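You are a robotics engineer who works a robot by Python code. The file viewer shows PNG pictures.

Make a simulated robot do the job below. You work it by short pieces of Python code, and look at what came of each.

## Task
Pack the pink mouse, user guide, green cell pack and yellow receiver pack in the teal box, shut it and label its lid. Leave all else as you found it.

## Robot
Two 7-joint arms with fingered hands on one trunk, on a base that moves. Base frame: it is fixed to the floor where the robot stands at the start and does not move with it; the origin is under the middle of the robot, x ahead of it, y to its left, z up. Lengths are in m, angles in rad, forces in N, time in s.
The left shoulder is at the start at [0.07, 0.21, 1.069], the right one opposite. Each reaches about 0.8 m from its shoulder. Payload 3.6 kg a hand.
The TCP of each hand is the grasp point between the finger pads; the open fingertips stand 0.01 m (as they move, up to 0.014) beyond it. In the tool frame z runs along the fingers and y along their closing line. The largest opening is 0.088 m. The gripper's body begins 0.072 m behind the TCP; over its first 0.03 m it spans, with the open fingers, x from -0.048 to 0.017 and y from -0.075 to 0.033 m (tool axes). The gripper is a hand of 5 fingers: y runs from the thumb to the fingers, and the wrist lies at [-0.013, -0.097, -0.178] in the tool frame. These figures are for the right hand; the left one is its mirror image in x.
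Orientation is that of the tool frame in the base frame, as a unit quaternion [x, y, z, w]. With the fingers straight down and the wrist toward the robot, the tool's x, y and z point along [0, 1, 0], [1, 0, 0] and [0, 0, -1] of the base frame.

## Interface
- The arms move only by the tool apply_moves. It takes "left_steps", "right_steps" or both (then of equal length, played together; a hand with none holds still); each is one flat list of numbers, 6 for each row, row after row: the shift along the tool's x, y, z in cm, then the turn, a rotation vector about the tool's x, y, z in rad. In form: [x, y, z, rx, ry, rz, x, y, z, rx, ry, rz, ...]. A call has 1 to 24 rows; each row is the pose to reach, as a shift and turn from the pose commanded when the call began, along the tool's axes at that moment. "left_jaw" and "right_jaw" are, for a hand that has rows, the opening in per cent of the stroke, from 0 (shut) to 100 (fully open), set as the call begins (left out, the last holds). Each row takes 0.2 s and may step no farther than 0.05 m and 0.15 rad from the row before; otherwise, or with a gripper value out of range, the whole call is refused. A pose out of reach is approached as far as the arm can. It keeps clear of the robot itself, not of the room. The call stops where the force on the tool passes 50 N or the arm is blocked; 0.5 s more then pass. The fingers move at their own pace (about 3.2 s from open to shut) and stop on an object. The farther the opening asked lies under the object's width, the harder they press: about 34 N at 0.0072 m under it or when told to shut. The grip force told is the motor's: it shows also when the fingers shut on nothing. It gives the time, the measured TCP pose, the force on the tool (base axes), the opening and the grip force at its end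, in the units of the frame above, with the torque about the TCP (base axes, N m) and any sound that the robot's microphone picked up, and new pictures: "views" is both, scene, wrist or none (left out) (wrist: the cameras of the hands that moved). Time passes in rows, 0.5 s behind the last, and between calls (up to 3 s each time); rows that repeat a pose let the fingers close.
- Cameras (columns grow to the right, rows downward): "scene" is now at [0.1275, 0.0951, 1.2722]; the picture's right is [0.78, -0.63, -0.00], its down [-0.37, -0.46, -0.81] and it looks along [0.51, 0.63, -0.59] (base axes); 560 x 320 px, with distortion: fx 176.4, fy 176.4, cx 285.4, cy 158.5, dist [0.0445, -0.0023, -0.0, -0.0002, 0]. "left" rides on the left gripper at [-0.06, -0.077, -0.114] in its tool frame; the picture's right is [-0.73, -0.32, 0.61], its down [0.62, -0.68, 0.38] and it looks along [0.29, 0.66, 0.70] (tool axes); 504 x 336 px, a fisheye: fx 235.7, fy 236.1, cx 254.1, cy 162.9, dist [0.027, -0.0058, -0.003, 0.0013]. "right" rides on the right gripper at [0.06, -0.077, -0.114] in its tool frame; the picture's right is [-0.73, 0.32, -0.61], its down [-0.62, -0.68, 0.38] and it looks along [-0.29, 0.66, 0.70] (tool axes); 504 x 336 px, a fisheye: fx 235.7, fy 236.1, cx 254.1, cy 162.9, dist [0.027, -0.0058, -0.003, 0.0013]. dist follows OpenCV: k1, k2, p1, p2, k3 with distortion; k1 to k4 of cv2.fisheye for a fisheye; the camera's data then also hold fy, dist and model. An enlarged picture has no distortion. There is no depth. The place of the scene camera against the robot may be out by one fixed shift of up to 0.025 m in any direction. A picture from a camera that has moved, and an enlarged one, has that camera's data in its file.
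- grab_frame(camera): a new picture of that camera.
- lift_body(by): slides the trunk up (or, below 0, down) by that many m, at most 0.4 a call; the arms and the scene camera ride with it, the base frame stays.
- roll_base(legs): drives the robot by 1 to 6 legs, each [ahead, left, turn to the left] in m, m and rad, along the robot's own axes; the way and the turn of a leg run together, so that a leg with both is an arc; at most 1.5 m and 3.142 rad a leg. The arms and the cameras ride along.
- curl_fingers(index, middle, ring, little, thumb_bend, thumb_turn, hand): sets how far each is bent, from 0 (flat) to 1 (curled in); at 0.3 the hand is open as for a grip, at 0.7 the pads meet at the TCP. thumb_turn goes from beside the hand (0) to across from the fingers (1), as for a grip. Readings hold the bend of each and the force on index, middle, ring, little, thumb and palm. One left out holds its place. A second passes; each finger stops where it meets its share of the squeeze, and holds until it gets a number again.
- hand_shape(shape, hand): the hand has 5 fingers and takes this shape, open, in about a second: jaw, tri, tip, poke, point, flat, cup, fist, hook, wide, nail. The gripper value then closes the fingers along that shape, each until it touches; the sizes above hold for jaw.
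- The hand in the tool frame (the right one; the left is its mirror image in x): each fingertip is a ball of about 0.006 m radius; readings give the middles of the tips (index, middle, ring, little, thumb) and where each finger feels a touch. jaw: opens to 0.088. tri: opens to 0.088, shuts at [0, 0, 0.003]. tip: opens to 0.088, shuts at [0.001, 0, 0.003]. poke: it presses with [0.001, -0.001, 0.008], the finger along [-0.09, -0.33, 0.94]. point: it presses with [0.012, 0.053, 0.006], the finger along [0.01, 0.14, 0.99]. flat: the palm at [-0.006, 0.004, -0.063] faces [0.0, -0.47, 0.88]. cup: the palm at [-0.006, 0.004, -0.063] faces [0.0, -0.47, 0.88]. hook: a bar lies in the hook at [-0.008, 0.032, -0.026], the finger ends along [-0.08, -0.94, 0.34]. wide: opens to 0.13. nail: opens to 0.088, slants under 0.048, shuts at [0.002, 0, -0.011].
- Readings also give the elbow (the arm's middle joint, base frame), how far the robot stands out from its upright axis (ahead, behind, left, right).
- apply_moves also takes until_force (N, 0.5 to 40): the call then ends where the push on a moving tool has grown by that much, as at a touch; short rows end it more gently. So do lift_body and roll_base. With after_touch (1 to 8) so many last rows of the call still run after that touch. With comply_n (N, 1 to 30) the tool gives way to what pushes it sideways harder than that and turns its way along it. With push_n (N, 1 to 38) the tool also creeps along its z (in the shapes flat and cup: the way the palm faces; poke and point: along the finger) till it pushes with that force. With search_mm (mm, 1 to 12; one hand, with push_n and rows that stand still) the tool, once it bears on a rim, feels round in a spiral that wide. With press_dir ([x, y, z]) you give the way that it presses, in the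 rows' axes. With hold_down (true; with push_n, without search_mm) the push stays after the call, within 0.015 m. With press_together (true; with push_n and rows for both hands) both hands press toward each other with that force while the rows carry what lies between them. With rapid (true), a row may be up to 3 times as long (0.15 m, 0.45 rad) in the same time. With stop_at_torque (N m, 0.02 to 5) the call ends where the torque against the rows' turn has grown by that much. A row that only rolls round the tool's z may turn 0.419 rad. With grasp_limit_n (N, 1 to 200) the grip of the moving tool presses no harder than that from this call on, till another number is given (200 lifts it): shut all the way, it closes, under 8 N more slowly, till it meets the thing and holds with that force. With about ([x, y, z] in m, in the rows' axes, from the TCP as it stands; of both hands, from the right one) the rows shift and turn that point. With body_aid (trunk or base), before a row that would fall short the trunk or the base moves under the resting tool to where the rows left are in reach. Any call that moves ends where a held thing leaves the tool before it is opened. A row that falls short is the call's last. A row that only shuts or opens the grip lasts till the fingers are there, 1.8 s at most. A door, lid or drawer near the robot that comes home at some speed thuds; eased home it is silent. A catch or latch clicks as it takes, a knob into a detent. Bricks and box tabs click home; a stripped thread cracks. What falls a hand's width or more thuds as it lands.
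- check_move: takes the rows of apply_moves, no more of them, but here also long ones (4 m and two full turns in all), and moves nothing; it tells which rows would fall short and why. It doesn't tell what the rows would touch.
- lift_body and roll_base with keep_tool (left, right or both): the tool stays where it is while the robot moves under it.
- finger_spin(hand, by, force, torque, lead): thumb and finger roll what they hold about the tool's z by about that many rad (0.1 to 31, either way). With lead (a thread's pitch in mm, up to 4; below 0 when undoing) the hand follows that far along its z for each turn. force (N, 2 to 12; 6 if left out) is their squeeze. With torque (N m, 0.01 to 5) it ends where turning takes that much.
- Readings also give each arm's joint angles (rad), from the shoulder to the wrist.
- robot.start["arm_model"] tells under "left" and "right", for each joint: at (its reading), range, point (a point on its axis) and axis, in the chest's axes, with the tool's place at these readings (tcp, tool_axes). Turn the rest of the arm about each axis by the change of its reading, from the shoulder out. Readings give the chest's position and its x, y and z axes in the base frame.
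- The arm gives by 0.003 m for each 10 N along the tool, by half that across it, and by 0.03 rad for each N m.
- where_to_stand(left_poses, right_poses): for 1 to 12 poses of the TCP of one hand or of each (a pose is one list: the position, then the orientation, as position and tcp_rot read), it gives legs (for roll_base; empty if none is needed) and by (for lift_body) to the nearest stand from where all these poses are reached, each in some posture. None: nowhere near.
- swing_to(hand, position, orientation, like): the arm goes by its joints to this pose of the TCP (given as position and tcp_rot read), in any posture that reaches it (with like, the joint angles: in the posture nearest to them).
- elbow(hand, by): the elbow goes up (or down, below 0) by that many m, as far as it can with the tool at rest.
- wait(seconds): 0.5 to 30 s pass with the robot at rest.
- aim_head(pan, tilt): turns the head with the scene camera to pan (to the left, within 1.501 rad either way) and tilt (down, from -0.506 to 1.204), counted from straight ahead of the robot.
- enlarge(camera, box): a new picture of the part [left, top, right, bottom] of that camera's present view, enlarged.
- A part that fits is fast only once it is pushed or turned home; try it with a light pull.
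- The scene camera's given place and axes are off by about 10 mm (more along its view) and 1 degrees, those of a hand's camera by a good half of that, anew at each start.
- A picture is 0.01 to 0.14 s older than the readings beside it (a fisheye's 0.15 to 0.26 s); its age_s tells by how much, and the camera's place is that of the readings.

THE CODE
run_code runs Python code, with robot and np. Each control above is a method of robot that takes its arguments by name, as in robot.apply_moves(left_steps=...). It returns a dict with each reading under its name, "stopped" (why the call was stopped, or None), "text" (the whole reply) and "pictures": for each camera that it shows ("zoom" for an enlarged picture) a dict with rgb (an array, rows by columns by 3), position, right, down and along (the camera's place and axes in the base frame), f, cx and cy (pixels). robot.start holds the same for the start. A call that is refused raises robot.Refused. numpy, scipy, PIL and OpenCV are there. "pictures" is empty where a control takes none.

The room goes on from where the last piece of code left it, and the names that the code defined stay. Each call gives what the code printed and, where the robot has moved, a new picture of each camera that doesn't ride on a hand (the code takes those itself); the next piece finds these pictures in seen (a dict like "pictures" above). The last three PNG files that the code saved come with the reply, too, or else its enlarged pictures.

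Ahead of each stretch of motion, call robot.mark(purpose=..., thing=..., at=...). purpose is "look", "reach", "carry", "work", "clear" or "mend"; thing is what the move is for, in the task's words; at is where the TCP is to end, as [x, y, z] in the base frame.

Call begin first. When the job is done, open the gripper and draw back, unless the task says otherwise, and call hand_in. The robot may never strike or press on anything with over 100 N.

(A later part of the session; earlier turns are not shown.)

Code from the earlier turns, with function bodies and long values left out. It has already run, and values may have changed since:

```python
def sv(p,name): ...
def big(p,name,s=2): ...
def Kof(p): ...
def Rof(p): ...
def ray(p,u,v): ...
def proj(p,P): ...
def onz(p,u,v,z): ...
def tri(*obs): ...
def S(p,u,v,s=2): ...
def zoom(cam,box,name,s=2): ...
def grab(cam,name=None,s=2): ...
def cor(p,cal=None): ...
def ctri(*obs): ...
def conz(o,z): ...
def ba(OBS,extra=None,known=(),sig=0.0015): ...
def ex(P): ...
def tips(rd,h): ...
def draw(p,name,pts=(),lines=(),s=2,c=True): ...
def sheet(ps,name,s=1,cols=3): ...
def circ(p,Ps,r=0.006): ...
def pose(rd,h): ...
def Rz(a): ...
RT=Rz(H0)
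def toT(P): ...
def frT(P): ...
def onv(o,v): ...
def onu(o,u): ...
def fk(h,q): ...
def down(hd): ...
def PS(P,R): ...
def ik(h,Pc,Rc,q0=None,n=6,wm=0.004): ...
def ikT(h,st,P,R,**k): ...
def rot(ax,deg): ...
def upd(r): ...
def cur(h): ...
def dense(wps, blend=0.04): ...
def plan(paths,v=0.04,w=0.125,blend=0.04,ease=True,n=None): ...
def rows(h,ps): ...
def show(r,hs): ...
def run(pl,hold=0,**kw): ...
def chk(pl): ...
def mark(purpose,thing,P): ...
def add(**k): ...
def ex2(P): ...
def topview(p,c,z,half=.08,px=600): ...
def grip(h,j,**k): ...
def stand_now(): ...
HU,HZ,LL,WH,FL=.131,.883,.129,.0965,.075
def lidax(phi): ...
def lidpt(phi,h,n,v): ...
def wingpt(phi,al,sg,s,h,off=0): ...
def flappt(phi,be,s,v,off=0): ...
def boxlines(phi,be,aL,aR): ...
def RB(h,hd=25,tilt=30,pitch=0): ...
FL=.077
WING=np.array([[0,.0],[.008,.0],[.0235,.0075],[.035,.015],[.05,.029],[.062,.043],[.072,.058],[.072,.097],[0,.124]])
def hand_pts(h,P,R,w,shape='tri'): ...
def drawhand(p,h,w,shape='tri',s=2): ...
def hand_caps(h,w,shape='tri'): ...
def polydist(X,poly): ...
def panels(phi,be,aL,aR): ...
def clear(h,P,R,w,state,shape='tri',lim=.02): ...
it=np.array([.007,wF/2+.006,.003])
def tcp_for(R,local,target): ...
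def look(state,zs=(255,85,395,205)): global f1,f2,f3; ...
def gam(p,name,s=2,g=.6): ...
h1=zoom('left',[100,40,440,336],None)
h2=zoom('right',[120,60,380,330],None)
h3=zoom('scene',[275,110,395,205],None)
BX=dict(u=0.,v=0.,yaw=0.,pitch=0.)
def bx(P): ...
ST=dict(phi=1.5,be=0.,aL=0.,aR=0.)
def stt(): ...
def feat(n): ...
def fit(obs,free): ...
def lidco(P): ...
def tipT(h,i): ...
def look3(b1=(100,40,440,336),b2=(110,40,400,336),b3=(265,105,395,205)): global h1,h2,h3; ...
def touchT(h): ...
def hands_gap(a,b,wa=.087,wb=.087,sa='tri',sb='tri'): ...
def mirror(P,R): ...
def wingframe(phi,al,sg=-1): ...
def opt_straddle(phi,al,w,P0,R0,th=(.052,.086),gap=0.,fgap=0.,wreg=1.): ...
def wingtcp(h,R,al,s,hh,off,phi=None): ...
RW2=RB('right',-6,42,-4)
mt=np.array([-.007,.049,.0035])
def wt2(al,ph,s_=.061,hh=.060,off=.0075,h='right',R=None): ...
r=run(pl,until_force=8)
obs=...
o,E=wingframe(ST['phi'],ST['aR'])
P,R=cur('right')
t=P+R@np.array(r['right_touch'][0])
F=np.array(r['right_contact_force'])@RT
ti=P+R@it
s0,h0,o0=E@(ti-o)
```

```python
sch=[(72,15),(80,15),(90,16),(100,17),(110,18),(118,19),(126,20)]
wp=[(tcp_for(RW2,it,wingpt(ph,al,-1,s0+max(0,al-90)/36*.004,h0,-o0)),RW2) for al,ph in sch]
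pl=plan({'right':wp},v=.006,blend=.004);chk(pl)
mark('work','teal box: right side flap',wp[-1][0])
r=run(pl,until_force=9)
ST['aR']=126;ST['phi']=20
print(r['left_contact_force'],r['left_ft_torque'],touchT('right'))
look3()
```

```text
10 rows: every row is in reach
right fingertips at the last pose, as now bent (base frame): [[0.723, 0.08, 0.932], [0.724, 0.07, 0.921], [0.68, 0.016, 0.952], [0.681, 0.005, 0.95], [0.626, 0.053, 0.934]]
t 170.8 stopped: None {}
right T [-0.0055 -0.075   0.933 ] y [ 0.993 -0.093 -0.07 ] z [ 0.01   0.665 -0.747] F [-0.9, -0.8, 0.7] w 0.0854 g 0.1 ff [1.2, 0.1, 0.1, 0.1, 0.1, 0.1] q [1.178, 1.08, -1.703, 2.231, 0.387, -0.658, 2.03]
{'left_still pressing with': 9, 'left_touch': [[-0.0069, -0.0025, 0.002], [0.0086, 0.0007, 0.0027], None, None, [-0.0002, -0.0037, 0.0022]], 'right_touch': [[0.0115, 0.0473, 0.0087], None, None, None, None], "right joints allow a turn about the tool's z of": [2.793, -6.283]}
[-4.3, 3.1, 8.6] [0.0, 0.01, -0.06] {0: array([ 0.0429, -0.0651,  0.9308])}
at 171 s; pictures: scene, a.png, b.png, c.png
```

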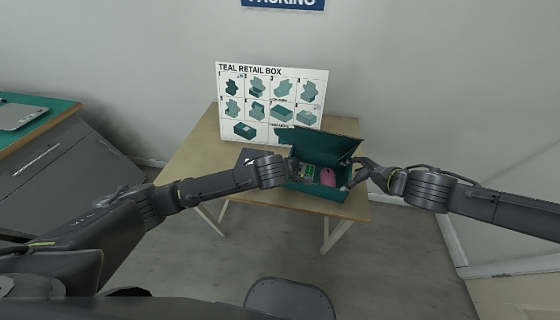

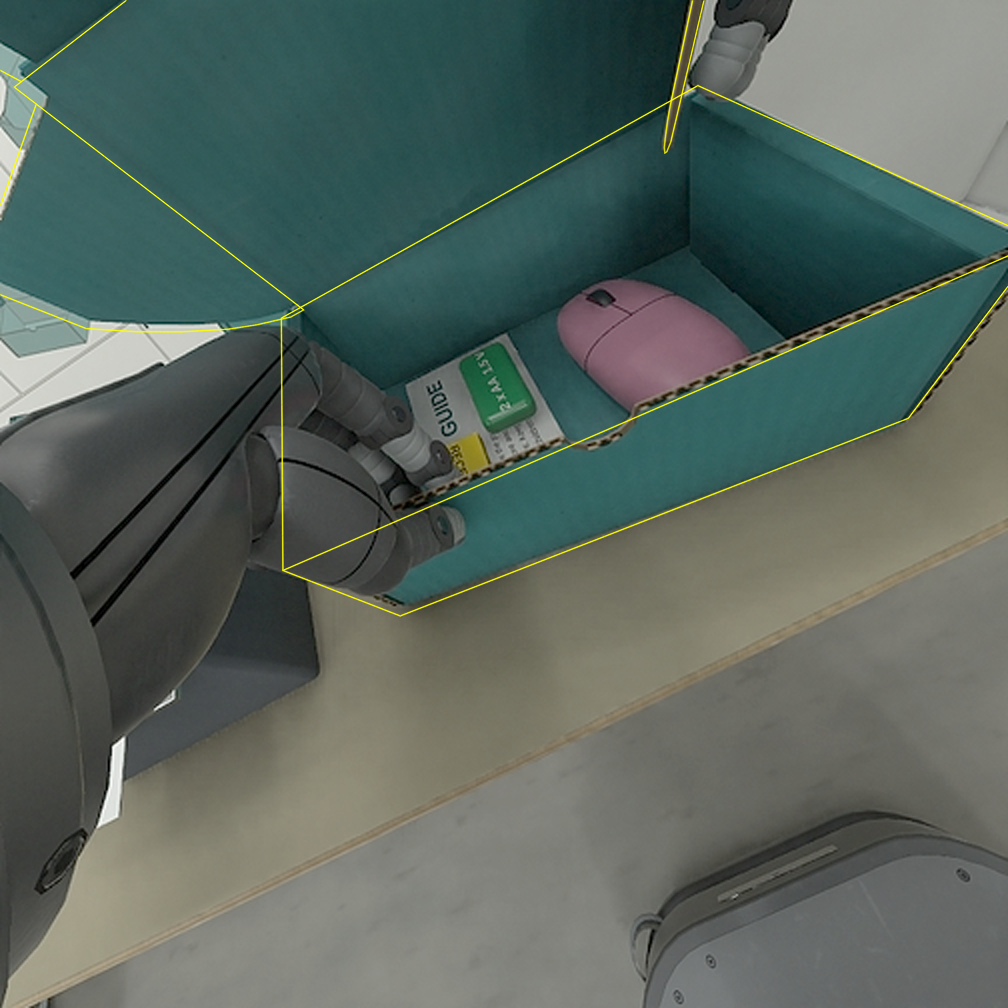

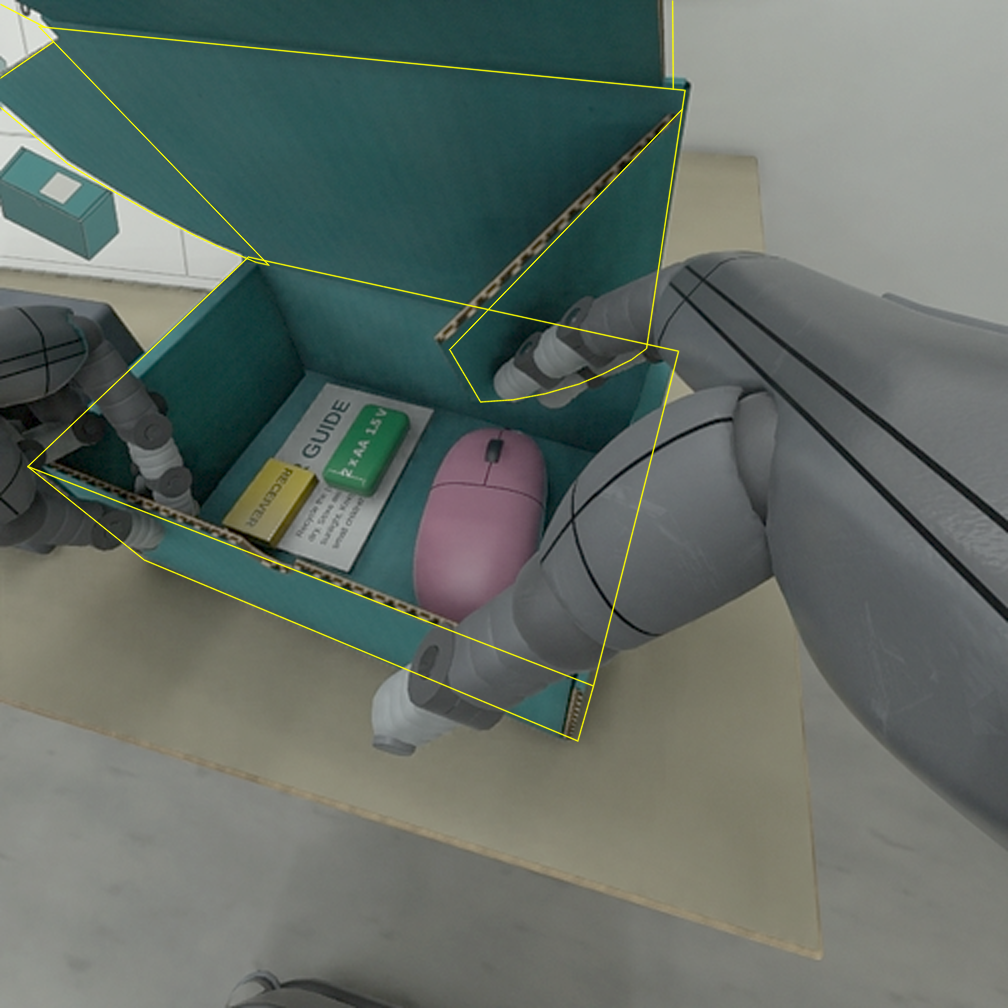

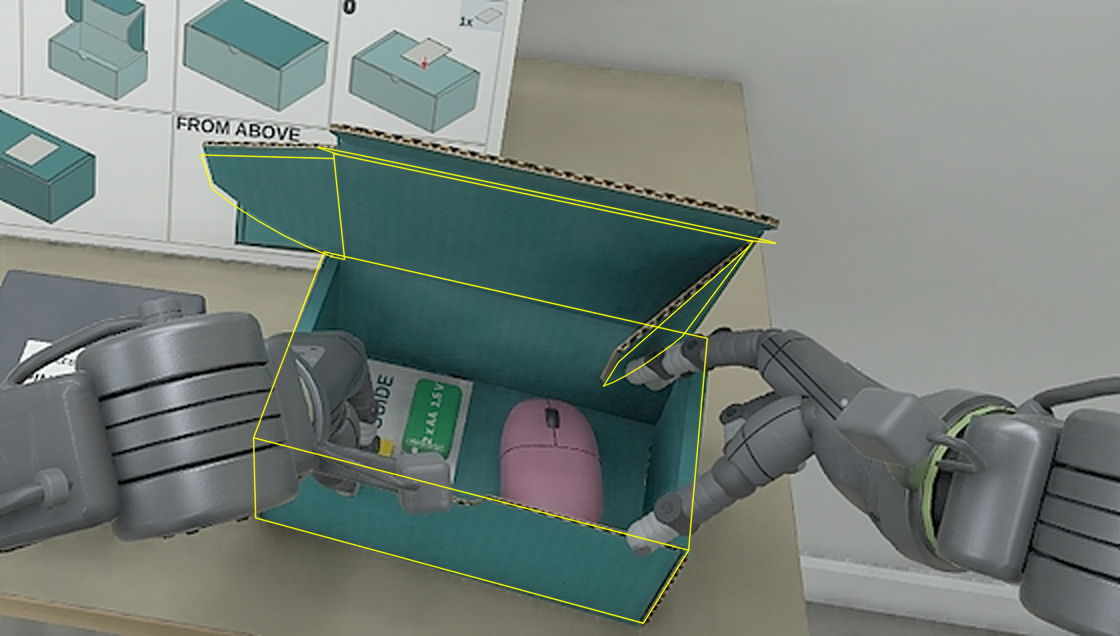

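```python
obs=[('FRT',S(h3,686,548)),('FRB',S(h3,641,624)),('WLa',S(h3,203,145)),('WRa',S(h3,611,355)),('CR',S(h2,686,83)),('WRa',S(h2,438,338)),('BLT',S(h2,245,260)),('front',S(h2,50,466)),('front',S(h2,440,616)),('front',S(h1,400,507)),('front',S(h1,1000,255)),('FRB',S(h1,904,419)),('FRB',S(h2,570,737)),('FRT',S(h2,582,675)),('tip',S(h3,400,141)),('tip',S(h3,700,205))]
fit(obs,['u','v','yaw','phi','aR','be'])
def Ry_(): return Rz(np.radians(BX['yaw']))
for tilt,pitch,b in [(20,0,-.04),(20,8,-.04),(28,6,-.04)]:
    Rp=Ry_()@RB('right',0,tilt,pitch);Pp=bx([-.0015,b,.8725])
    print(tilt,pitch,b,Pp.round(4),ikT('right',stand_now(),Pp,Rp,n=1,q0=r['right_joint angles']))
    for al in (60,80,90,100,110,120):
        print('  ',al,clear('right',Pp,Rp,.003,(17,25,0,al)))
print(cur('left'))
```

```text
{'u': -0.0115, 'v': -0.0043, 'yaw': -8.0566, 'pitch': 0.0, 'phi': 19.3128, 'be': 21.8659, 'aL': 0, 'aR': 127.6029} [('FRT', 1.0), ('FRB', 1.5), ('WLa', 2.1), ('WRa', 0.9), ('CR', 1.0), ('WRa', 1.1), ('BLT', 3.9), ('front', 0.1), ('front', 1.1), ('front', 1.0), ('front', 0.2), ('FRB', 0.6), ('FRB', 1.0), ('FRT', 2.1), ('tip', 0.0), ('tip', 0.0)]
20 0 -0.04 [-0.018  -0.0346  0.8725] (array([ 1.0242,  0.7385, -1.6472,  2.1654,  0.2729, -1.2286,  1.9122]), np.float64(0.0001674494139781325), array([-0.1738, -0.3766,  1.088 ]))
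   60 rim:ind1=-8,mid1=-7,ind2=-6
   80 wR:palm=14 | rim:ind1=-8,mid1=-7,ind2=-6
   90 wR:palm=11,ring0=15,lit0=20 | rim:ind1=-8,mid1=-7,ind2=-6
   100 wR:palm=11,ring0=14,mid0=14 | rim:ind1=-8,mid1=-7,ind2=-6
   110 wR:mid0=12,palm=14,ring0=20 | rim:ind1=-8,mid1=-7,ind2=-6
   120 wR:palm=17,mid0=17,ind0=20 | rim:ind1=-8,mid1=-7,ind2=-6
20 8 -0.04 [-0.018  -0.0346  0.8725] (array([ 0.3258,  0.5982, -0.9638,  2.1919, -0.0393, -1.2822,  1.3872]), np.float64(0.00022489307613283467), array([-0.2817, -0.3444,  0.9702]))
   60 rim:mid1=-8,ind1=-8,ind2=-7
   80 rim:mid1=-8,ind1=-8,ind2=-7
   90 wR:palm=19 | rim:mid1=-8,ind1=-8,ind2=-7
   100 wR:palm=19 | rim:mid1=-8,ind1=-8,ind2=-7
   110 wR:mid0=18 | rim:mid1=-8,ind1=-8,ind2=-7
   120 rim:mid1=-8,ind1=-8,ind2=-7
28 6 -0.04 [-0.018  -0.0346  0.8725] (array([ 0.3944,  0.7142, -1.0414,  2.1885,  0.0367, -1.1111,  1.5652]), np.float64(0.00013891526655960068), array([-0.2739, -0.3734,  0.9942]))
   60 rim:mid1=-9,ind1=-8,ind2=-7
   80 wR:palm=19 | rim:mid1=-9,ind1=-8,ind2=-7
   90 wR:palm=18,ring0=19 | rim:mid1=-9,ind1=-8,ind2=-7
   100 wR:mid0=16,palm=18 | rim:mid1=-9,ind1=-8,ind2=-7
   110 wR:mid0=16,palm=19 | rim:mid1=-9,ind1=-8,ind2=-7
   120 rim:mid1=-9,ind1=-8,ind2=-7
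(array([-0.0038,  0.0616,  0.8729]), array([[ 0.0049,  1.    ,  0.0035],
       [ 0.9717, -0.004 , -0.2363],
       [-0.2363,  0.0045, -0.9717]]))
at 171 s; pictures: none, as the robot has not moved
```

```python
Rp=Ry_()@RB('right',0,22,3);Pp=bx([-.0015,-.04,.8725])
from scipy.spatial.transform import Rotation as Rt_, Slerp as Sl_
def mix(Ra,Rb,t): return Sl_([0,1],Rt_.from_matrix([Ra,Rb]))(t).as_matrix()
W1=(np.array([-.028,-.078,.928]),mix(RW2,Rp,.15));W2=(Pp-.04*Rp[:,2]+[0,-.008,0],mix(RW2,Rp,.6))
pl=plan({'right':[W1,W2]},v=.008,w=.05,blend=.01);chk(pl)
for i,(P,R) in enumerate(pl['right']):
    w=max(.04,.088-.0055*(i+1));print(P.round(3),hands_gap(cur('left'),(P,R),.003,w),[clear('right',P,R,w,(18,23,0,al),lim=.005) for al in (120,100,85,70)])
```

```text
8 rows: every row is in reach
right fingertips at the last pose, as now bent (base frame): [[0.695, 0.09, 0.908], [0.704, 0.079, 0.901], [0.655, 0.033, 0.938], [0.656, 0.022, 0.938], [0.605, 0.067, 0.907]]
[-0.01  -0.076  0.932] (102, 'cam', 'th1') ['wR:ind2=-4,ind1=-1', 'wR:mid1=-9,ind1=-8,mid2=-7', 'wR:ind0=-9,mid1=-8,mid0=-4', 'wR:mid0=-10,ring0=-7,mid1=-5']
[-0.016 -0.076  0.931] (102, 'cam', 'th1') ['wR:ind2=2,ind1=5', 'wR:ind1=-8,mid2=-7,mid1=-5', 'wR:mid1=-8,ind0=-8,ind1=-4', 'wR:mid0=-9,mid1=-4,ring0=0']
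[-0.023 -0.077  0.929] (101, 'cam', 'cam') ['', 'wR:ind1=-8,mid2=-5,ind2=-5', 'wR:mid1=-9,ind0=-7,ind1=-4', 'wR:mid0=-9,mid1=-2']
[-0.026 -0.074  0.925] (92, 'cam', 'cam') ['', 'wR:ind1=-8,mid1=-4,mid2=-4', 'wR:mid1=-8,mid0=-6,ind0=-4', 'wR:mid0=-4,mid1=3']
[-0.026 -0.069  0.92 ] (81, 'cam', 'cam') ['', 'wR:ind1=-9,mid1=-8,ind0=-8', 'wR:mid0=-10,mid1=-6,ind0=1', 'wR:mid0=1']
[-0.024 -0.064  0.916] (69, 'cam', 'cam') ['', 'wR:ind0=-9,mid1=-8,ind1=-5', 'wR:mid0=-9,mid1=0', '']
[-0.023 -0.059  0.911] (57, 'cam', 'cam') ['wR:ind1=4,ind0=5', 'wR:mid1=-9,mid0=-9,ind0=-5', 'wR:mid0=-5', '']
[-0.022 -0.057  0.91 ] (52, 'cam', 'cam') ['wR:ind0=3,ind1=3', 'wR:mid0=-9,mid1=-8,ind0=-2', 'wR:mid0=-2', '']
at 171 s; pictures: scene
```

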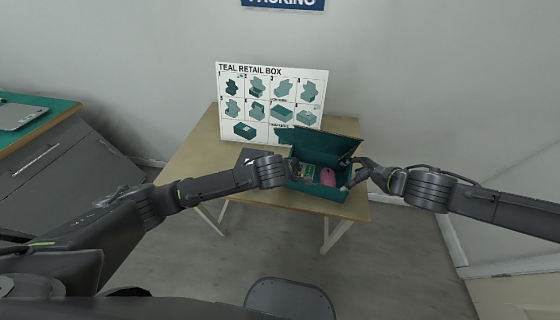

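```python
W1=(np.array([-.040,-.082,.922]),mix(RW2,Rp,.25));W2=(Pp-.028*Rp[:,2]+[-.003,-.004,0],mix(RW2,Rp,.75))
pl=plan({'right':[W1,W2]},v=.008,w=.05,blend=.012);chk(pl)
for i,(P,R) in enumerate(pl['right']):
    w=max(.026,.088-.0055*(i+2));print(P.round(3),hands_gap(cur('left'),(P,R),.003,w),[clear('right',P,R,w,(18,23,0,al),lim=.005) for al in (120,100,85,70)])
```

```text
11 rows: every row is in reach
right fingertips at the last pose, as now bent (base frame): [[0.691, 0.097, 0.898], [0.7, 0.086, 0.891], [0.65, 0.042, 0.928], [0.651, 0.03, 0.929], [0.601, 0.074, 0.895]]
[-0.01  -0.076  0.932] (103, 'cam', 'th1') ['wR:ind2=-2,ind1=0', 'wR:mid1=-8,ind1=-8,mid2=-7', 'wR:ind0=-9,mid1=-8,mid0=-4', 'wR:mid0=-10,ring0=-6,mid1=-5']
[-0.017 -0.077  0.929] (104, 'cam', 'cam') ['wR:ind2=5', 'wR:ind1=-9,mid2=-7,mid1=-4', 'wR:mid1=-9,ind0=-8,ind1=-4', 'wR:mid0=-10,mid1=-4,ring0=1']
[-0.024 -0.079  0.927] (102, 'cam', 'cam') ['', 'wR:ind1=-8,ind2=-7,mid2=-2', 'wR:ind0=-8,mid1=-8,ind1=-6', 'wR:mid0=-10,mid1=-3']
[-0.031 -0.08   0.925] (100, 'cam', 'cam') ['', 'wR:ind1=-6,ind2=-4,mid1=3', 'wR:mid1=-9,ind0=-8,ind1=-6', 'wR:mid0=-8,mid1=-2']
[-0.036 -0.079  0.921] (94, 'cam', 'cam') ['', 'wR:ind1=1,ind2=4', 'wR:ind0=-5,mid1=-5,ind1=-4', 'wR:mid0=-1,mid1=2']
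[-0.036 -0.074  0.916] (82, 'cam', 'cam') ['', 'wR:ind0=0,ind1=0', 'wR:mid0=-8,mid1=-7,ind0=1', 'wR:mid0=4']
[-0.033 -0.068  0.912] (71, 'cam', 'cam') ['', 'wR:ind0=-4,ind1=-3,mid1=3', 'wR:mid0=-5,mid1=-3', '']
[-0.03  -0.062  0.908] (60, 'cam', 'cam') ['', 'wR:mid0=-3,mid1=-2,ind0=-1', 'wR:mid0=-1,mid1=4', '']
[-0.028 -0.057  0.904] (49, 'cam', 'cam') ['', 'wR:mid0=-5,mid1=-4,ind0=3', 'wR:mid0=3', '']
[-0.025 -0.051  0.9  ] (38, 'cam', 'cam') ['rim:mid2=3', 'wR:mid0=-1,mid1=1 | rim:mid2=3', 'rim:mid2=3', 'rim:mid2=3']
[-0.024 -0.049  0.898] (34, 'cam', 'cam') ['rim:mid2=2', 'wR:mid0=0,mid1=3 | rim:mid2=2', 'rim:mid2=2', 'rim:mid2=2']
at 171 s; pictures: scene
```

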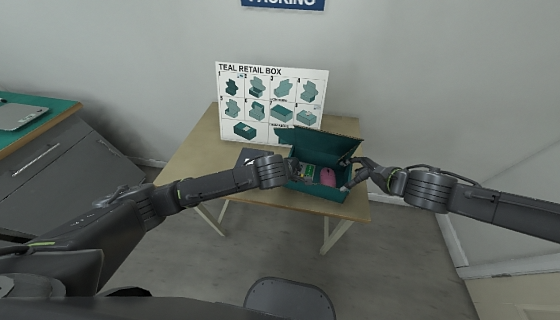

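```python
W2=(Pp-.022*Rp[:,2]+[-.001,-.006,0],mix(RW2,Rp,.8))
pl=plan({'right':[W1,W2]},v=.010,w=.06,blend=.012)
print(hands_gap(cur('left'),W2,.003,.026))
mark('reach','teal box: front wall',Pp)
r=run(pl,right_jaw=32)
print(r['left_contact_force'])
ST['aR']=90
look3()
```

```text
(29, 'cam', 'cam')
t 173.1 stopped: None {}
right T [-0.022  -0.0491  0.8924] y [ 0.99  -0.135  0.033] z [ 0.088  0.432 -0.898] F [0.4, 0.2, -0.3] w 0.0268 g 0.2 ff [0.0, 0.0, 0.0, 0.0, 0.0, 0.1] q [1.126, 0.859, -1.758, 2.257, 0.201, -1.101, 2.047]
{'left_still pressing with': 9, 'left_touch': [[-0.0071, -0.0015, 0.0013], [0.0069, 0.0, 0.0018], None, None, [-0.0014, -0.0037, 0.0027]], "right joints allow a turn about the tool's z of": [1.047, -6.109]}
[-5.3, 2.9, 8.6]
at 173 s; pictures: scene, a.png, b.png, c.png
```

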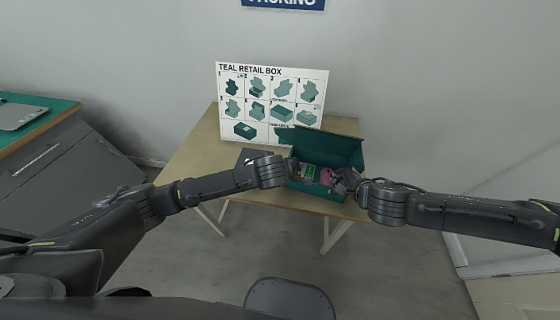

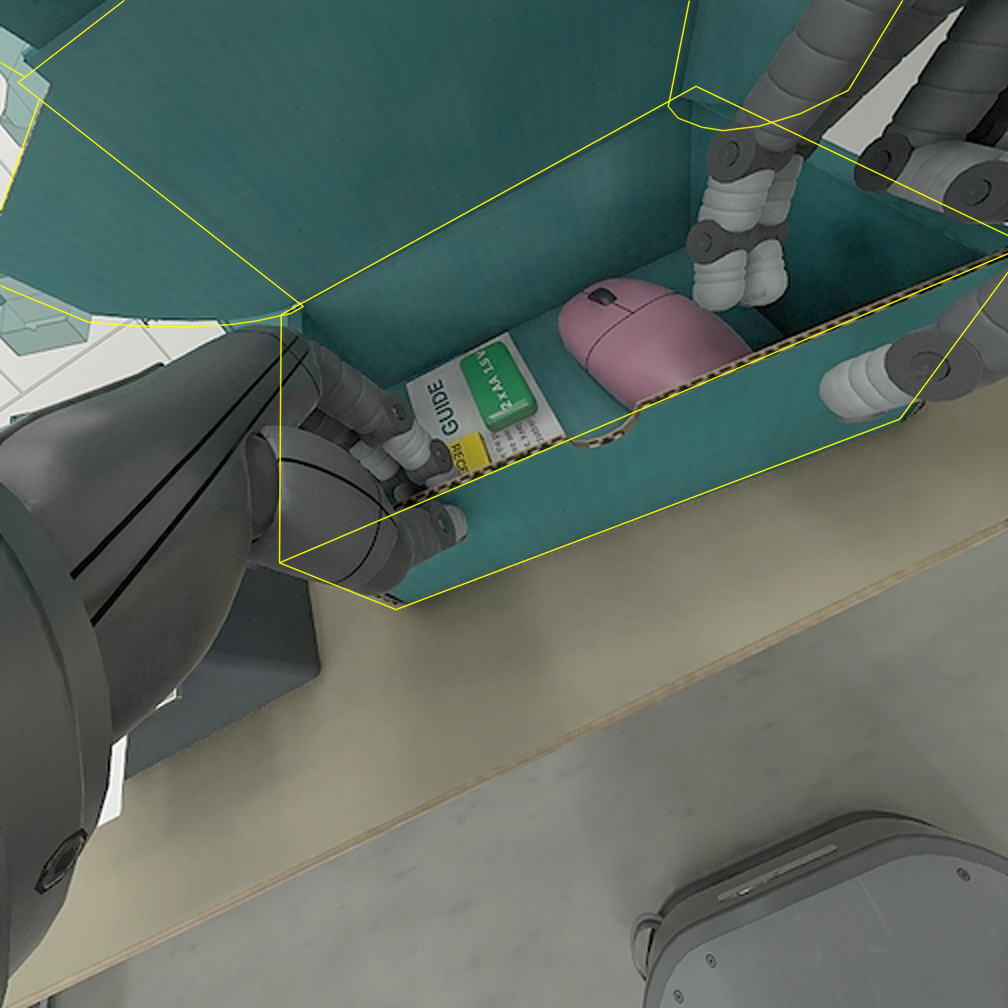

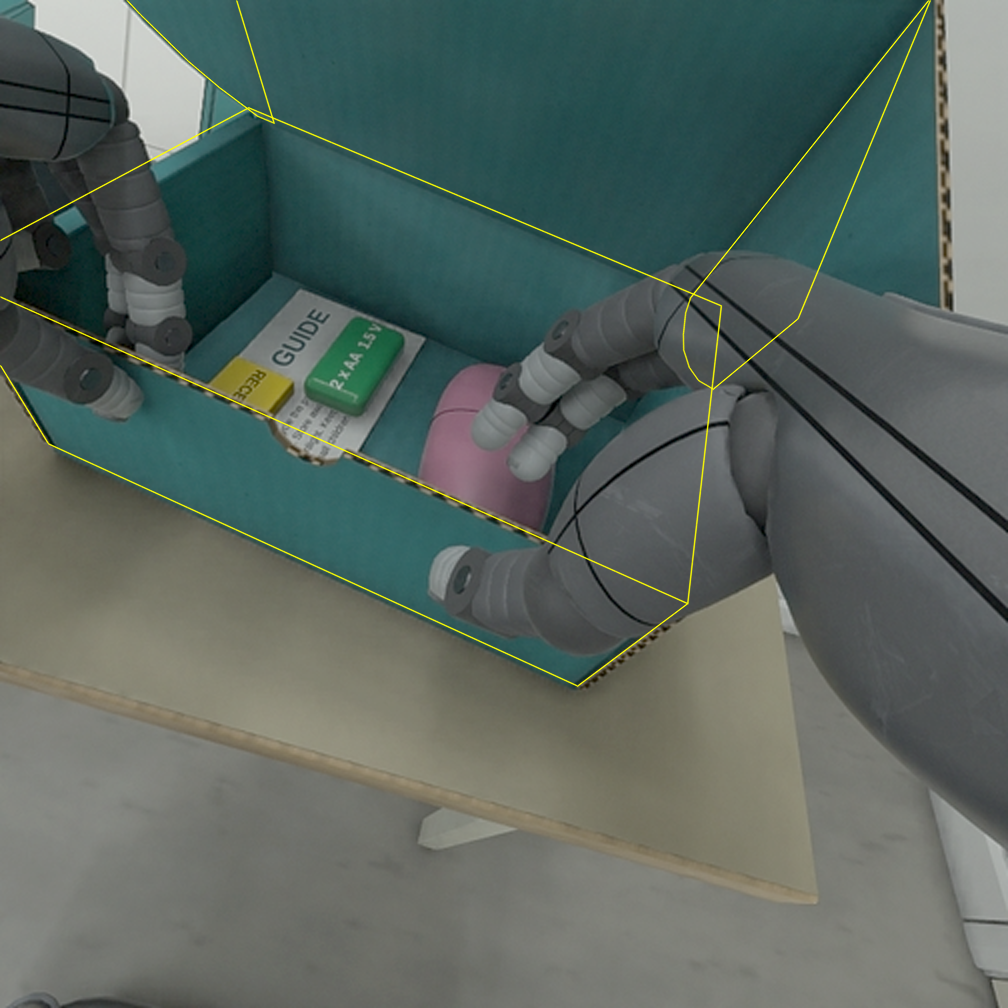

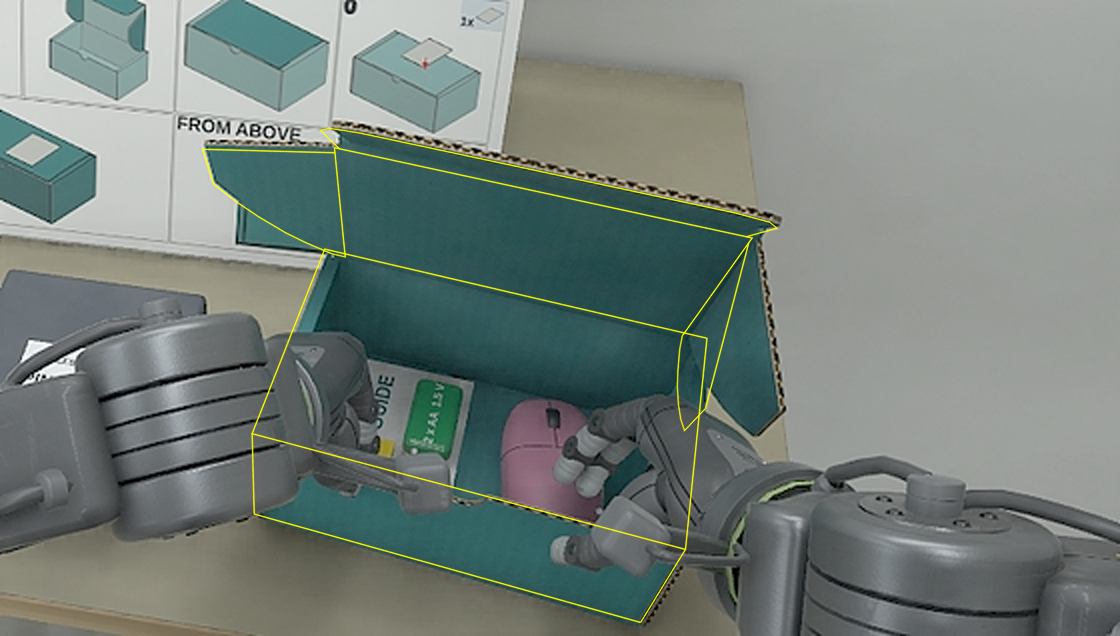

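```python
obs=[('FRB',S(h3,641,624)),('WLa',S(h3,203,145)),('WRa',S(h3,785,411)),('WRb',S(h3,760,435)),('BLT',S(h2,246,108)),('front',S(h2,120,351)),('front',S(h2,540,539)),('front',S(h1,400,507)),('front',S(h1,1000,255)),('FRB',S(h1,904,419)),('FRB',S(h2,582,688)),('FLB',S(h2,49,444)),('tip',S(h3,400,139)),('tip',S(h3,700,203))]
fit(obs,['u','v','yaw','phi','aR','be'])
Rp=Ry_()@RB('right',0,22,3);Pp=bx([-.0015,-.04,.8725])
RL=Ry_()@RB('left',-3,42,-4);itL=it*[-1,1,1];mtL=mt*[-1,1,1]
PL=tcp_for(RL,itL,wingpt(ST['phi'],0,1,.053,.069,.020))
P0,R0=cur('left')
wpL=[(P0-.032*R0[:,2],R0),(np.array([.015,.17,.935]),mix(R0,RL,.55)),(PL+[.002,.055,.003],mix(R0,RL,.95)),(PL,RL)]
plL=plan({'left':wpL},v=.02,w=.08,blend=.025)['left']
plL=[(P0,R0)]*2+plL
for i,(P,R) in enumerate(plL):
    w=min(.088,.0055*(i+1));print(P.round(3),clear('left',P,R,w,stt(),lim=.025))
plR=plan({'right':[(Pp,Rp)]},v=.005,w=.05)['right'];plR=[cur('right')]*3+plR;plR+= [plR[-1]]*(len(plL)-len(plR))
pl={'left':plL,'right':plR};chk(pl)
print([hands_gap(a,b,.03,.026)[0] for a,b in zip(plL,plR)])
print(ikT('left',stand_now(),PL,RL,n=1,q0=r['left_joint angles']))
```

```text
{'u': -0.0124, 'v': -0.005, 'yaw': -8.1707, 'pitch': 0.0, 'phi': 18.9269, 'be': 21.8762, 'aL': 0, 'aR': 62.6649} [('FRB', 0.1), ('WLa', 1.8), ('WRa', 0.4), ('WRb', 1.1), ('BLT', 1.4), ('front', 0.6), ('front', 0.5), ('front', 0.8), ('front', 0.2), ('FRB', 0.3), ('FRB', 1.4), ('FLB', 0.4), ('tip', 0.0), ('tip', 0.0)]
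[-0.004  0.061  0.873] rim:mid1=-8,ind1=-7,ind2=-6
[-0.004  0.061  0.873] rim:ind1=-8,mid1=-8,ind2=-6
[-0.004  0.064  0.885] rim:mid2=-7,ind2=-7,mid1=-5
[-0.003  0.073  0.902] rim:mid2=6,ind2=10,mid1=12
[0.    0.09  0.911] rim:mid2=15,ind2=19,mid1=21
[0.004 0.109 0.917] rim:mid2=21
[0.007 0.128 0.922] 
[0.011 0.147 0.928] 
[0.018 0.164 0.934] 
[0.031 0.176 0.94 ] 
[0.049 0.184 0.946] wL:ind1=24
[0.066 0.191 0.951] wL:ind2=21,ind1=24
[0.084 0.192 0.957] wL:ind2=19
[0.089 0.173 0.957] wL:ind2=8,mid2=13,ind1=19
[0.088 0.153 0.956] wL:mid2=6,ind2=10,ind1=16
[0.088 0.146 0.956] wL:mid2=9,ring0=12,ind2=13
16 rows: every row is in reach
left fingertips at the last pose, as now bent (base frame): [[0.704, 0.294, 0.953], [0.702, 0.304, 0.944], [0.688, 0.351, 0.978], [0.684, 0.361, 0.974], [0.693, 0.298, 0.95]]
right fingertips at the last pose, as now bent (base frame): [[0.67, 0.108, 0.872], [0.672, 0.095, 0.867], [0.649, 0.06, 0.907], [0.65, 0.048, 0.908], [0.631, 0.095, 0.868]]
[29, 29, 31, 40, 64, 89, 113, 136, 162, 187, 209, 224, 229, 213, 194, 186]
(array([ 0.9088,  0.9508, -1.1268,  1.7969,  1.2947, -0.6636,  0.9023]), np.float64(5.8847387188512865e-06), array([-0.2165,  0.4634,  1.1058]))
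at 173 s; pictures: scene
```

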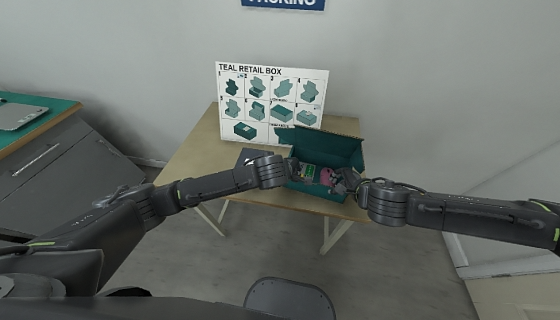

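```python
def lw(al,ph,R,s_=.054,hh=.066,roll=.004):
    s=s_-roll*np.radians(min(al,100))
    Q=tcp_for(R,itL,wingpt(ph,al,1,s,hh,.0055))
    o,E=wingframe(ph,al,1);m=E@(Q+R@mtL-o)
    if m[2]>-.0055: Q=Q-(m[2]+.0055)*E[2]
    return Q,E@(Q+R@mtL-o)
for hd,tilt,pt in [(-3,42,-4),(-6,42,-8),(-8,45,-8)]:
    RL=Ry_()@RB('left',hd,tilt,pt);print(hd,tilt,pt)
    for al,ph in [(0,19),(15,19),(30,18),(45,16),(60,15),(75,15),(90,16),(110,18),(127,19)]:
        Q,m=lw(al,ph,RL);print(' ',al,ph,Q.round(4),m.round(4),clear('left',Q,RL,.088,(ph,22,al,63),lim=.012),hands_gap((Q,RL),(Pp,Rp),.088,.003))
```

```text
-3 42 -4
  0 19 [0.0791 0.1479 0.9496] [ 0.0641  0.0572 -0.0055] wL:mid2=-1,ind2=3,ind1=8 (184, 'th2', 'ind0')
  15 19 [0.0633 0.1491 0.9441] [ 0.0638  0.0572 -0.0055] wL:mid2=-1,ind2=0,ind1=7 (182, 'th2', 'ind1')
  30 18 [0.0501 0.1457 0.9402] [ 0.0627  0.0572 -0.0069] wL:ind2=-1,mid2=0,ind1=7 (177, 'th2', 'ind1')
  45 16 [0.0406 0.1391 0.9386] [ 0.0607  0.057  -0.0099] wL:ind2=-1,mid2=3,ind1=8 (167, 'th2', 'cam')
  60 15 [0.0322 0.1301 0.9373] [ 0.058   0.057  -0.0124] wL:ind2=-2,mid2=5,ind1=8 (156, 'th2', 'cam')
  75 15 [0.0255 0.1192 0.9359] [ 0.0549  0.057  -0.0143] wL:ind2=-2,mid2=7,ind1=8 (145, 'th2', 'cam')
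  90 16 [0.0209 0.1073 0.9343] [ 0.0515  0.057  -0.0156] wL:ind2=-2,ind1=7,mid2=8 (134, 'th2', 'cam')
  110 18 [0.0184 0.091  0.9325] [ 0.0475  0.0572 -0.0164] wL:ind2=-2,ind1=4,mid2=8 (122, 'th2', 'cam')
  127 19 [0.0206 0.0776 0.9331] [ 0.0444  0.0572 -0.0161] wL:ind2=-3,ind1=1,mid2=8 (110, 'th2', 'th0')
-6 42 -8
  0 19 [0.0797 0.1452 0.9534] [ 0.064   0.0578 -0.0055] wL:mid2=-1,ind2=4,mid1=8 (180, 'th2', 'ind0')
  15 19 [0.0639 0.1467 0.9479] [ 0.064   0.0578 -0.0055] wL:mid2=-1,ind2=1,ind1=9 (179, 'th2', 'ind0')
  30 18 [0.0498 0.1431 0.9437] [ 0.0632  0.0577 -0.006 ] wL:ind2=-1,mid2=-1,ind1=8 (171, 'th2', 'cam')
  45 16 [0.0403 0.1366 0.9421] [ 0.0614  0.0575 -0.0091] wL:ind2=-1,mid2=2,ind1=8 (161, 'th2', 'cam')
  60 15 [0.0318 0.1275 0.9408] [ 0.059   0.0574 -0.0118] wL:ind2=-2,mid2=5,ind1=9 (150, 'th2', 'cam')
  75 15 [0.0251 0.1166 0.9394] [ 0.056   0.0574 -0.0139] wL:ind2=-2,mid2=7,ind1=8 (138, 'th2', 'cam')
  90 16 [0.0205 0.1047 0.9377] [ 0.0526  0.0575 -0.0155] wL:ind2=-2,ind1=7,mid2=8 (127, 'th2', 'cam')
  110 18 [0.018  0.0885 0.936 ] [ 0.0485  0.0577 -0.0167] wL:ind2=-2,ind1=4,mid2=9 (115, 'th2', 'cam')
  127 19 [0.0202 0.075  0.9366] [ 0.0453  0.0578 -0.0167] wL:ind2=-3,ind1=1,mid2=9 (106, 'th2', 'th0')
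-8 45 -8
  0 19 [0.0798 0.1433 0.9532] [ 0.0635  0.0575 -0.0055] wL:mid2=-1,ind2=5,mid1=7 (177, 'th2', 'ind0')
  15 19 [0.0641 0.1449 0.9478] [ 0.0636  0.0575 -0.0055] wL:mid2=-1,ind2=2,ind1=9 (176, 'th2', 'ind0')
  30 18 [0.0496 0.1414 0.9434] [ 0.0629  0.0574 -0.0055] wL:mid2=-1,ind2=-1,ind1=8 (168, 'th2', 'cam')
  45 16 [0.0399 0.1347 0.9417] [ 0.0613  0.0572 -0.0084] wL:ind2=-1,mid2=2,ind1=8 (158, 'th2', 'cam')
  60 15 [0.0315 0.1257 0.9404] [ 0.0591  0.0571 -0.0111] wL:ind2=-2,mid2=4,ind1=9 (147, 'th2', 'cam')
  75 15 [0.0248 0.1148 0.939 ] [ 0.0563  0.0571 -0.0133] wL:ind2=-2,mid2=6,ind1=9 (135, 'th2', 'cam')
  90 16 [0.0202 0.1029 0.9374] [ 0.0531  0.0572 -0.015 ] wL:ind2=-2,mid2=7,ind1=8 (125, 'th2', 'cam')
  110 18 [0.0177 0.0866 0.9356] [ 0.0491  0.0574 -0.0163] wL:ind2=-2,ind1=5,mid2=9 (112, 'th2', 'cam')
  127 19 [0.0199 0.0732 0.9362] [ 0.046   0.0575 -0.0166] wL:ind2=-3,ind1=2,mid2=9 (102, 'th2', 'th0')
at 173 s; pictures: none, as the robot has not moved
```

```python
RL=Ry_()@RB('left',-6,42,-7)
o,E=wingframe(19,0,1)
PL=lw(0,19,RL)[0]-.013*E[2]
P0,R0=cur('left')
wpL=[(P0-.034*R0[:,2],R0),(np.array([.015,.18,.935]),mix(R0,RL,.55)),(PL+[.008,.065,.003],mix(R0,RL,.95)),(PL,RL)]
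plL=[(P0,R0)]*2+plan({'left':wpL},v=.02,w=.08,blend=.025)['left']
plR=plan({'right':[(Pp,Rp)]},v=.004,w=.05)['right'];plR=[cur('right')]*3+plR;plR+= [plR[-1]]*(len(plL)-len(plR))
pl={'left':plL,'right':plR}
mark('reach','teal box: left side flap',PL)
r=run(pl,left_jaw=100)
print(PL,Pp)
look3()
```

```text
t 179.4 stopped: None {}
left T [0.0948 0.1431 0.9528] y [ 0.992 -0.033 -0.125] z [-0.116 -0.656 -0.746] F [-0.4, 0.1, 0.6] w 0.0832 g 0.2 ff [0.1, 0.1, 0.1, 0.1, 0.0, 0.0] q [0.759, 0.853, -0.894, 1.789, 1.176, -0.848, 0.955]
right T [-0.0172 -0.0354  0.8724] y [ 0.988 -0.146  0.047] z [ 0.098  0.365 -0.926] F [-0.6, -0.6, 0.3] w 0.0271 g 0.0 ff [0.1, 0.0, 0.1, 0.0, 0.1, 0.1] q [1.121, 0.75, -1.796, 2.196, 0.175, -1.199, 2.063]
{"left joints allow a turn about the tool's z of": [1.571, -2.094], "right joints allow a turn about the tool's z of": [1.047, -6.109]}
[0.0917 0.1435 0.9567] [-0.0189 -0.0352  0.8725]
at 179 s; pictures: scene, a.png, b.png, c.png
```

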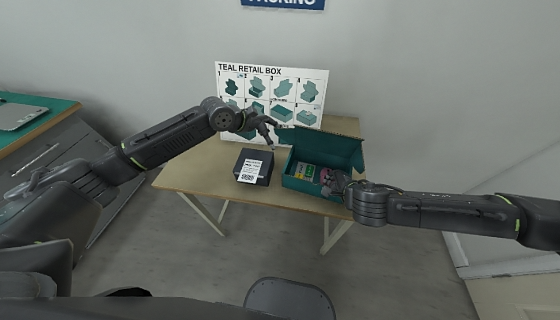

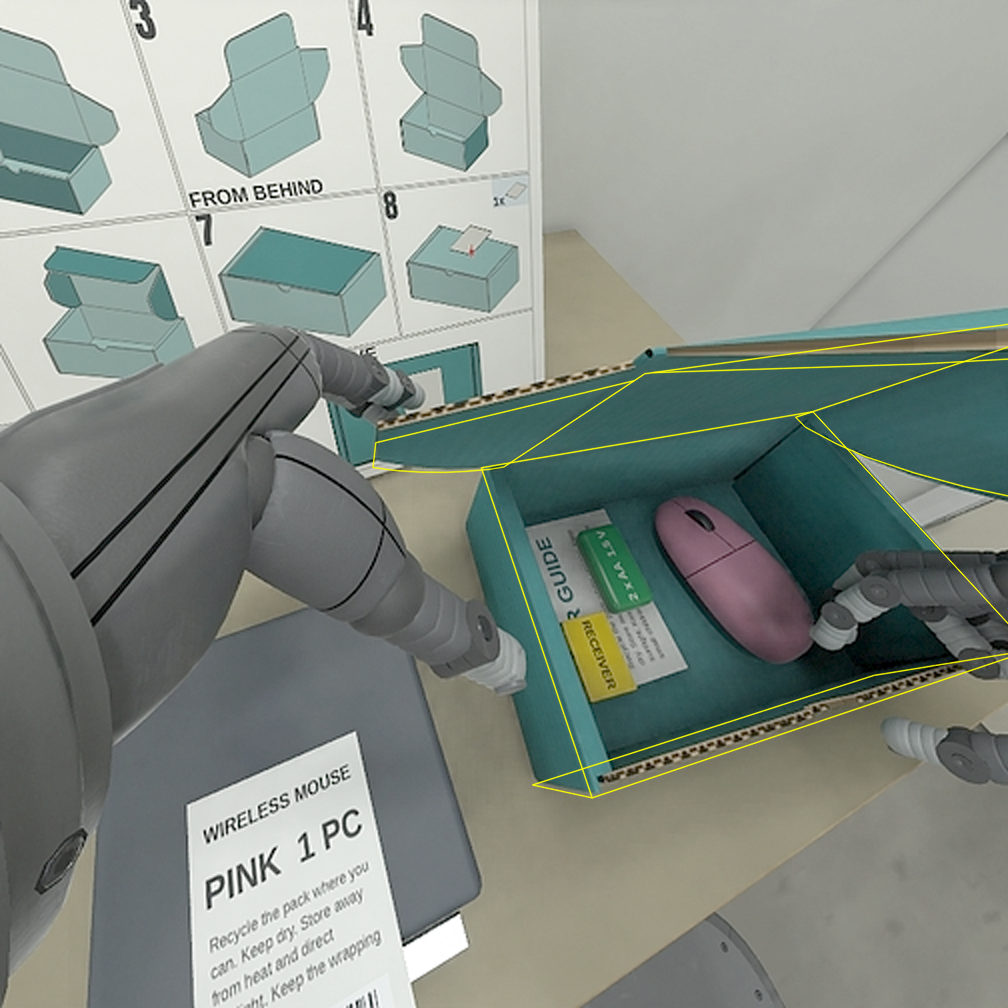

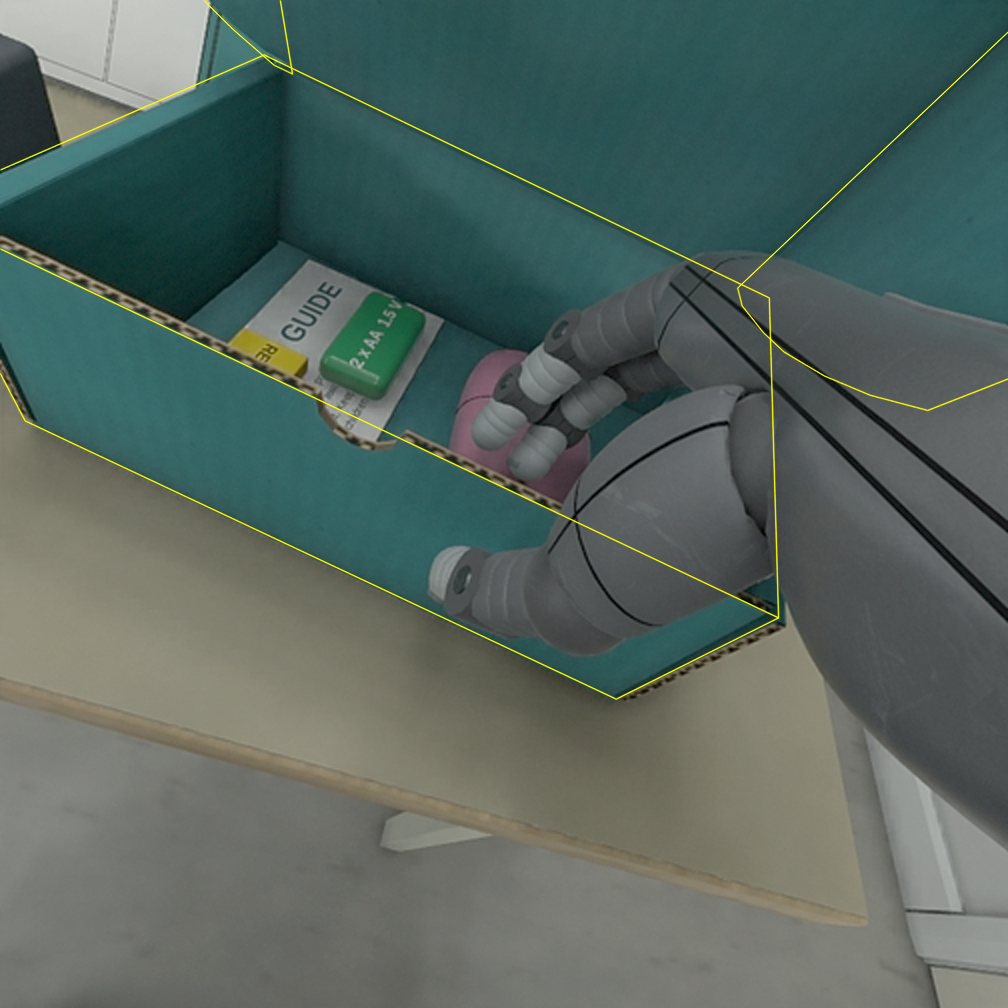

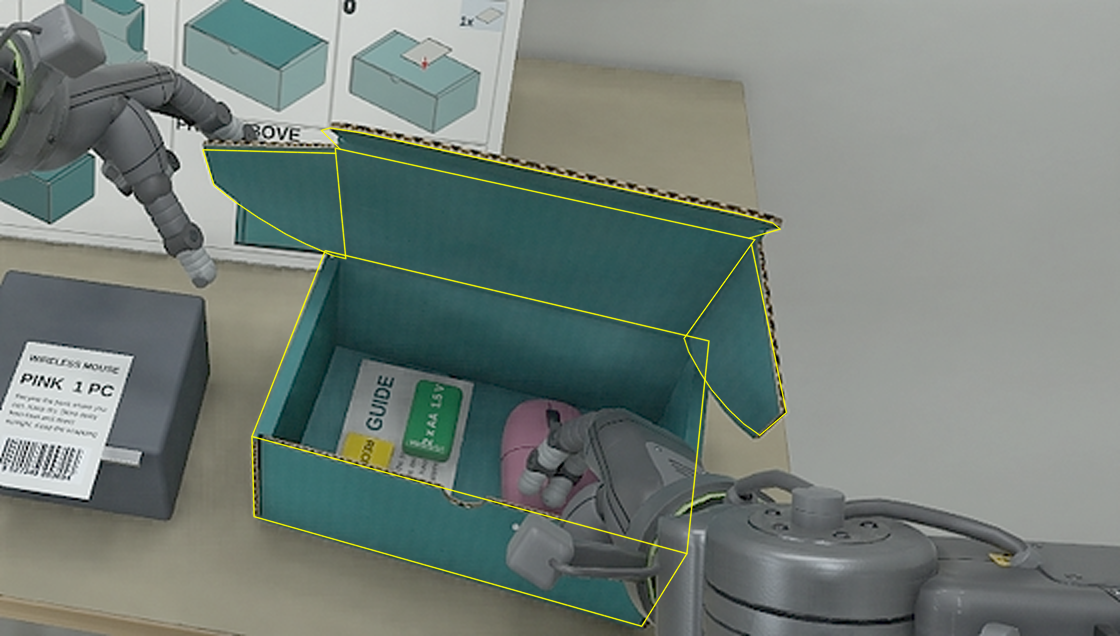

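```python
mark('work','teal box: hold it down',cur('right')[0])
r=grip('right',0,grasp_limit_n=22)
d=cur('right')[1].T@np.array([0,0,-1.])
r=upd(robot.apply_moves(right_steps=[0.]*6*4,push_n=14,hold_down=True,press_dir=[float(x) for x in d]));show(r,['right','left'])
print(r['right_fingertips'],r['left_fingertips'])
look3()
```

```text
t 181.1 stopped: None {}
right T [-0.0175 -0.0349  0.872 ] y [ 0.988 -0.146  0.047] z [ 0.098  0.365 -0.926] F [-1.1, -0.9, -0.3] w 0.0 g 21.8 ff [8.2, 10.1, 0.0, 0.0, 19.3, 0.0] q [1.119, 0.749, -1.796, 2.194, 0.175, -1.199, 2.063]
{'left_mean force': [-0.06, 0.1, -0.07], 'right_mean force': [-0.48, -0.13, 0.07], 'right_touch': [[0.0066, 0.0004, 0.0016], [-0.0079, -0.0001, 0.0033], None, None, [-0.0002, -0.0019, 0.0017]], "right joints allow a turn about the tool's z of": [1.047, -6.109]}
t 182.4 stopped: None {}
right T [-0.0181 -0.0346  0.868 ] y [ 0.988 -0.148  0.05 ] z [ 0.102  0.369 -0.924] F [-1.1, -3.1, 14.2] w 0.0 g 21.5 ff [10.0, 12.3, 0.0, 0.0, 24.0, 0.1] q [1.108, 0.75, -1.794, 2.185, 0.162, -1.189, 2.065]
left T [0.0939 0.1427 0.9524] y [ 0.992 -0.033 -0.125] z [-0.116 -0.656 -0.746] F [0.5, -0.6, 0.3] w 0.0832 g 0.1 ff [0.0, 0.0, 0.1, 0.1, 0.0, 0.0] q [0.761, 0.85, -0.895, 1.784, 1.178, -0.846, 0.951]
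{'left_mean force': [-0.11, -0.23, 0.05], 'right_mean force': [-0.81, -1.74, 10.59], 'right_still pressing with': 14, 'right_touch': [[0.008, 0.0013, 0.0012], [-0.0056, 0.0001, 0.003], None, None, [0.0013, -0.0035, 0.0031]], "right joints allow a turn about the tool's z of": [1.047, -6.109]}
[[0.0081, 0.0041, 0.0023], [-0.0064, 0.0028, 0.0033], [-0.0213, -0.0046, -0.0545], [-0.0309, -0.0054, -0.0588], [0.001, -0.0058, 0.0023]] [[-0.0089, 0.0493, 0.0021], [0.0072, 0.0496, 0.0028], [0.0212, -0.0061, -0.0471], [0.0313, -0.0061, -0.0528], [-0.0001, -0.0497, 0.001]]
at 182 s; pictures: scene, a.png, b.png, c.png
```

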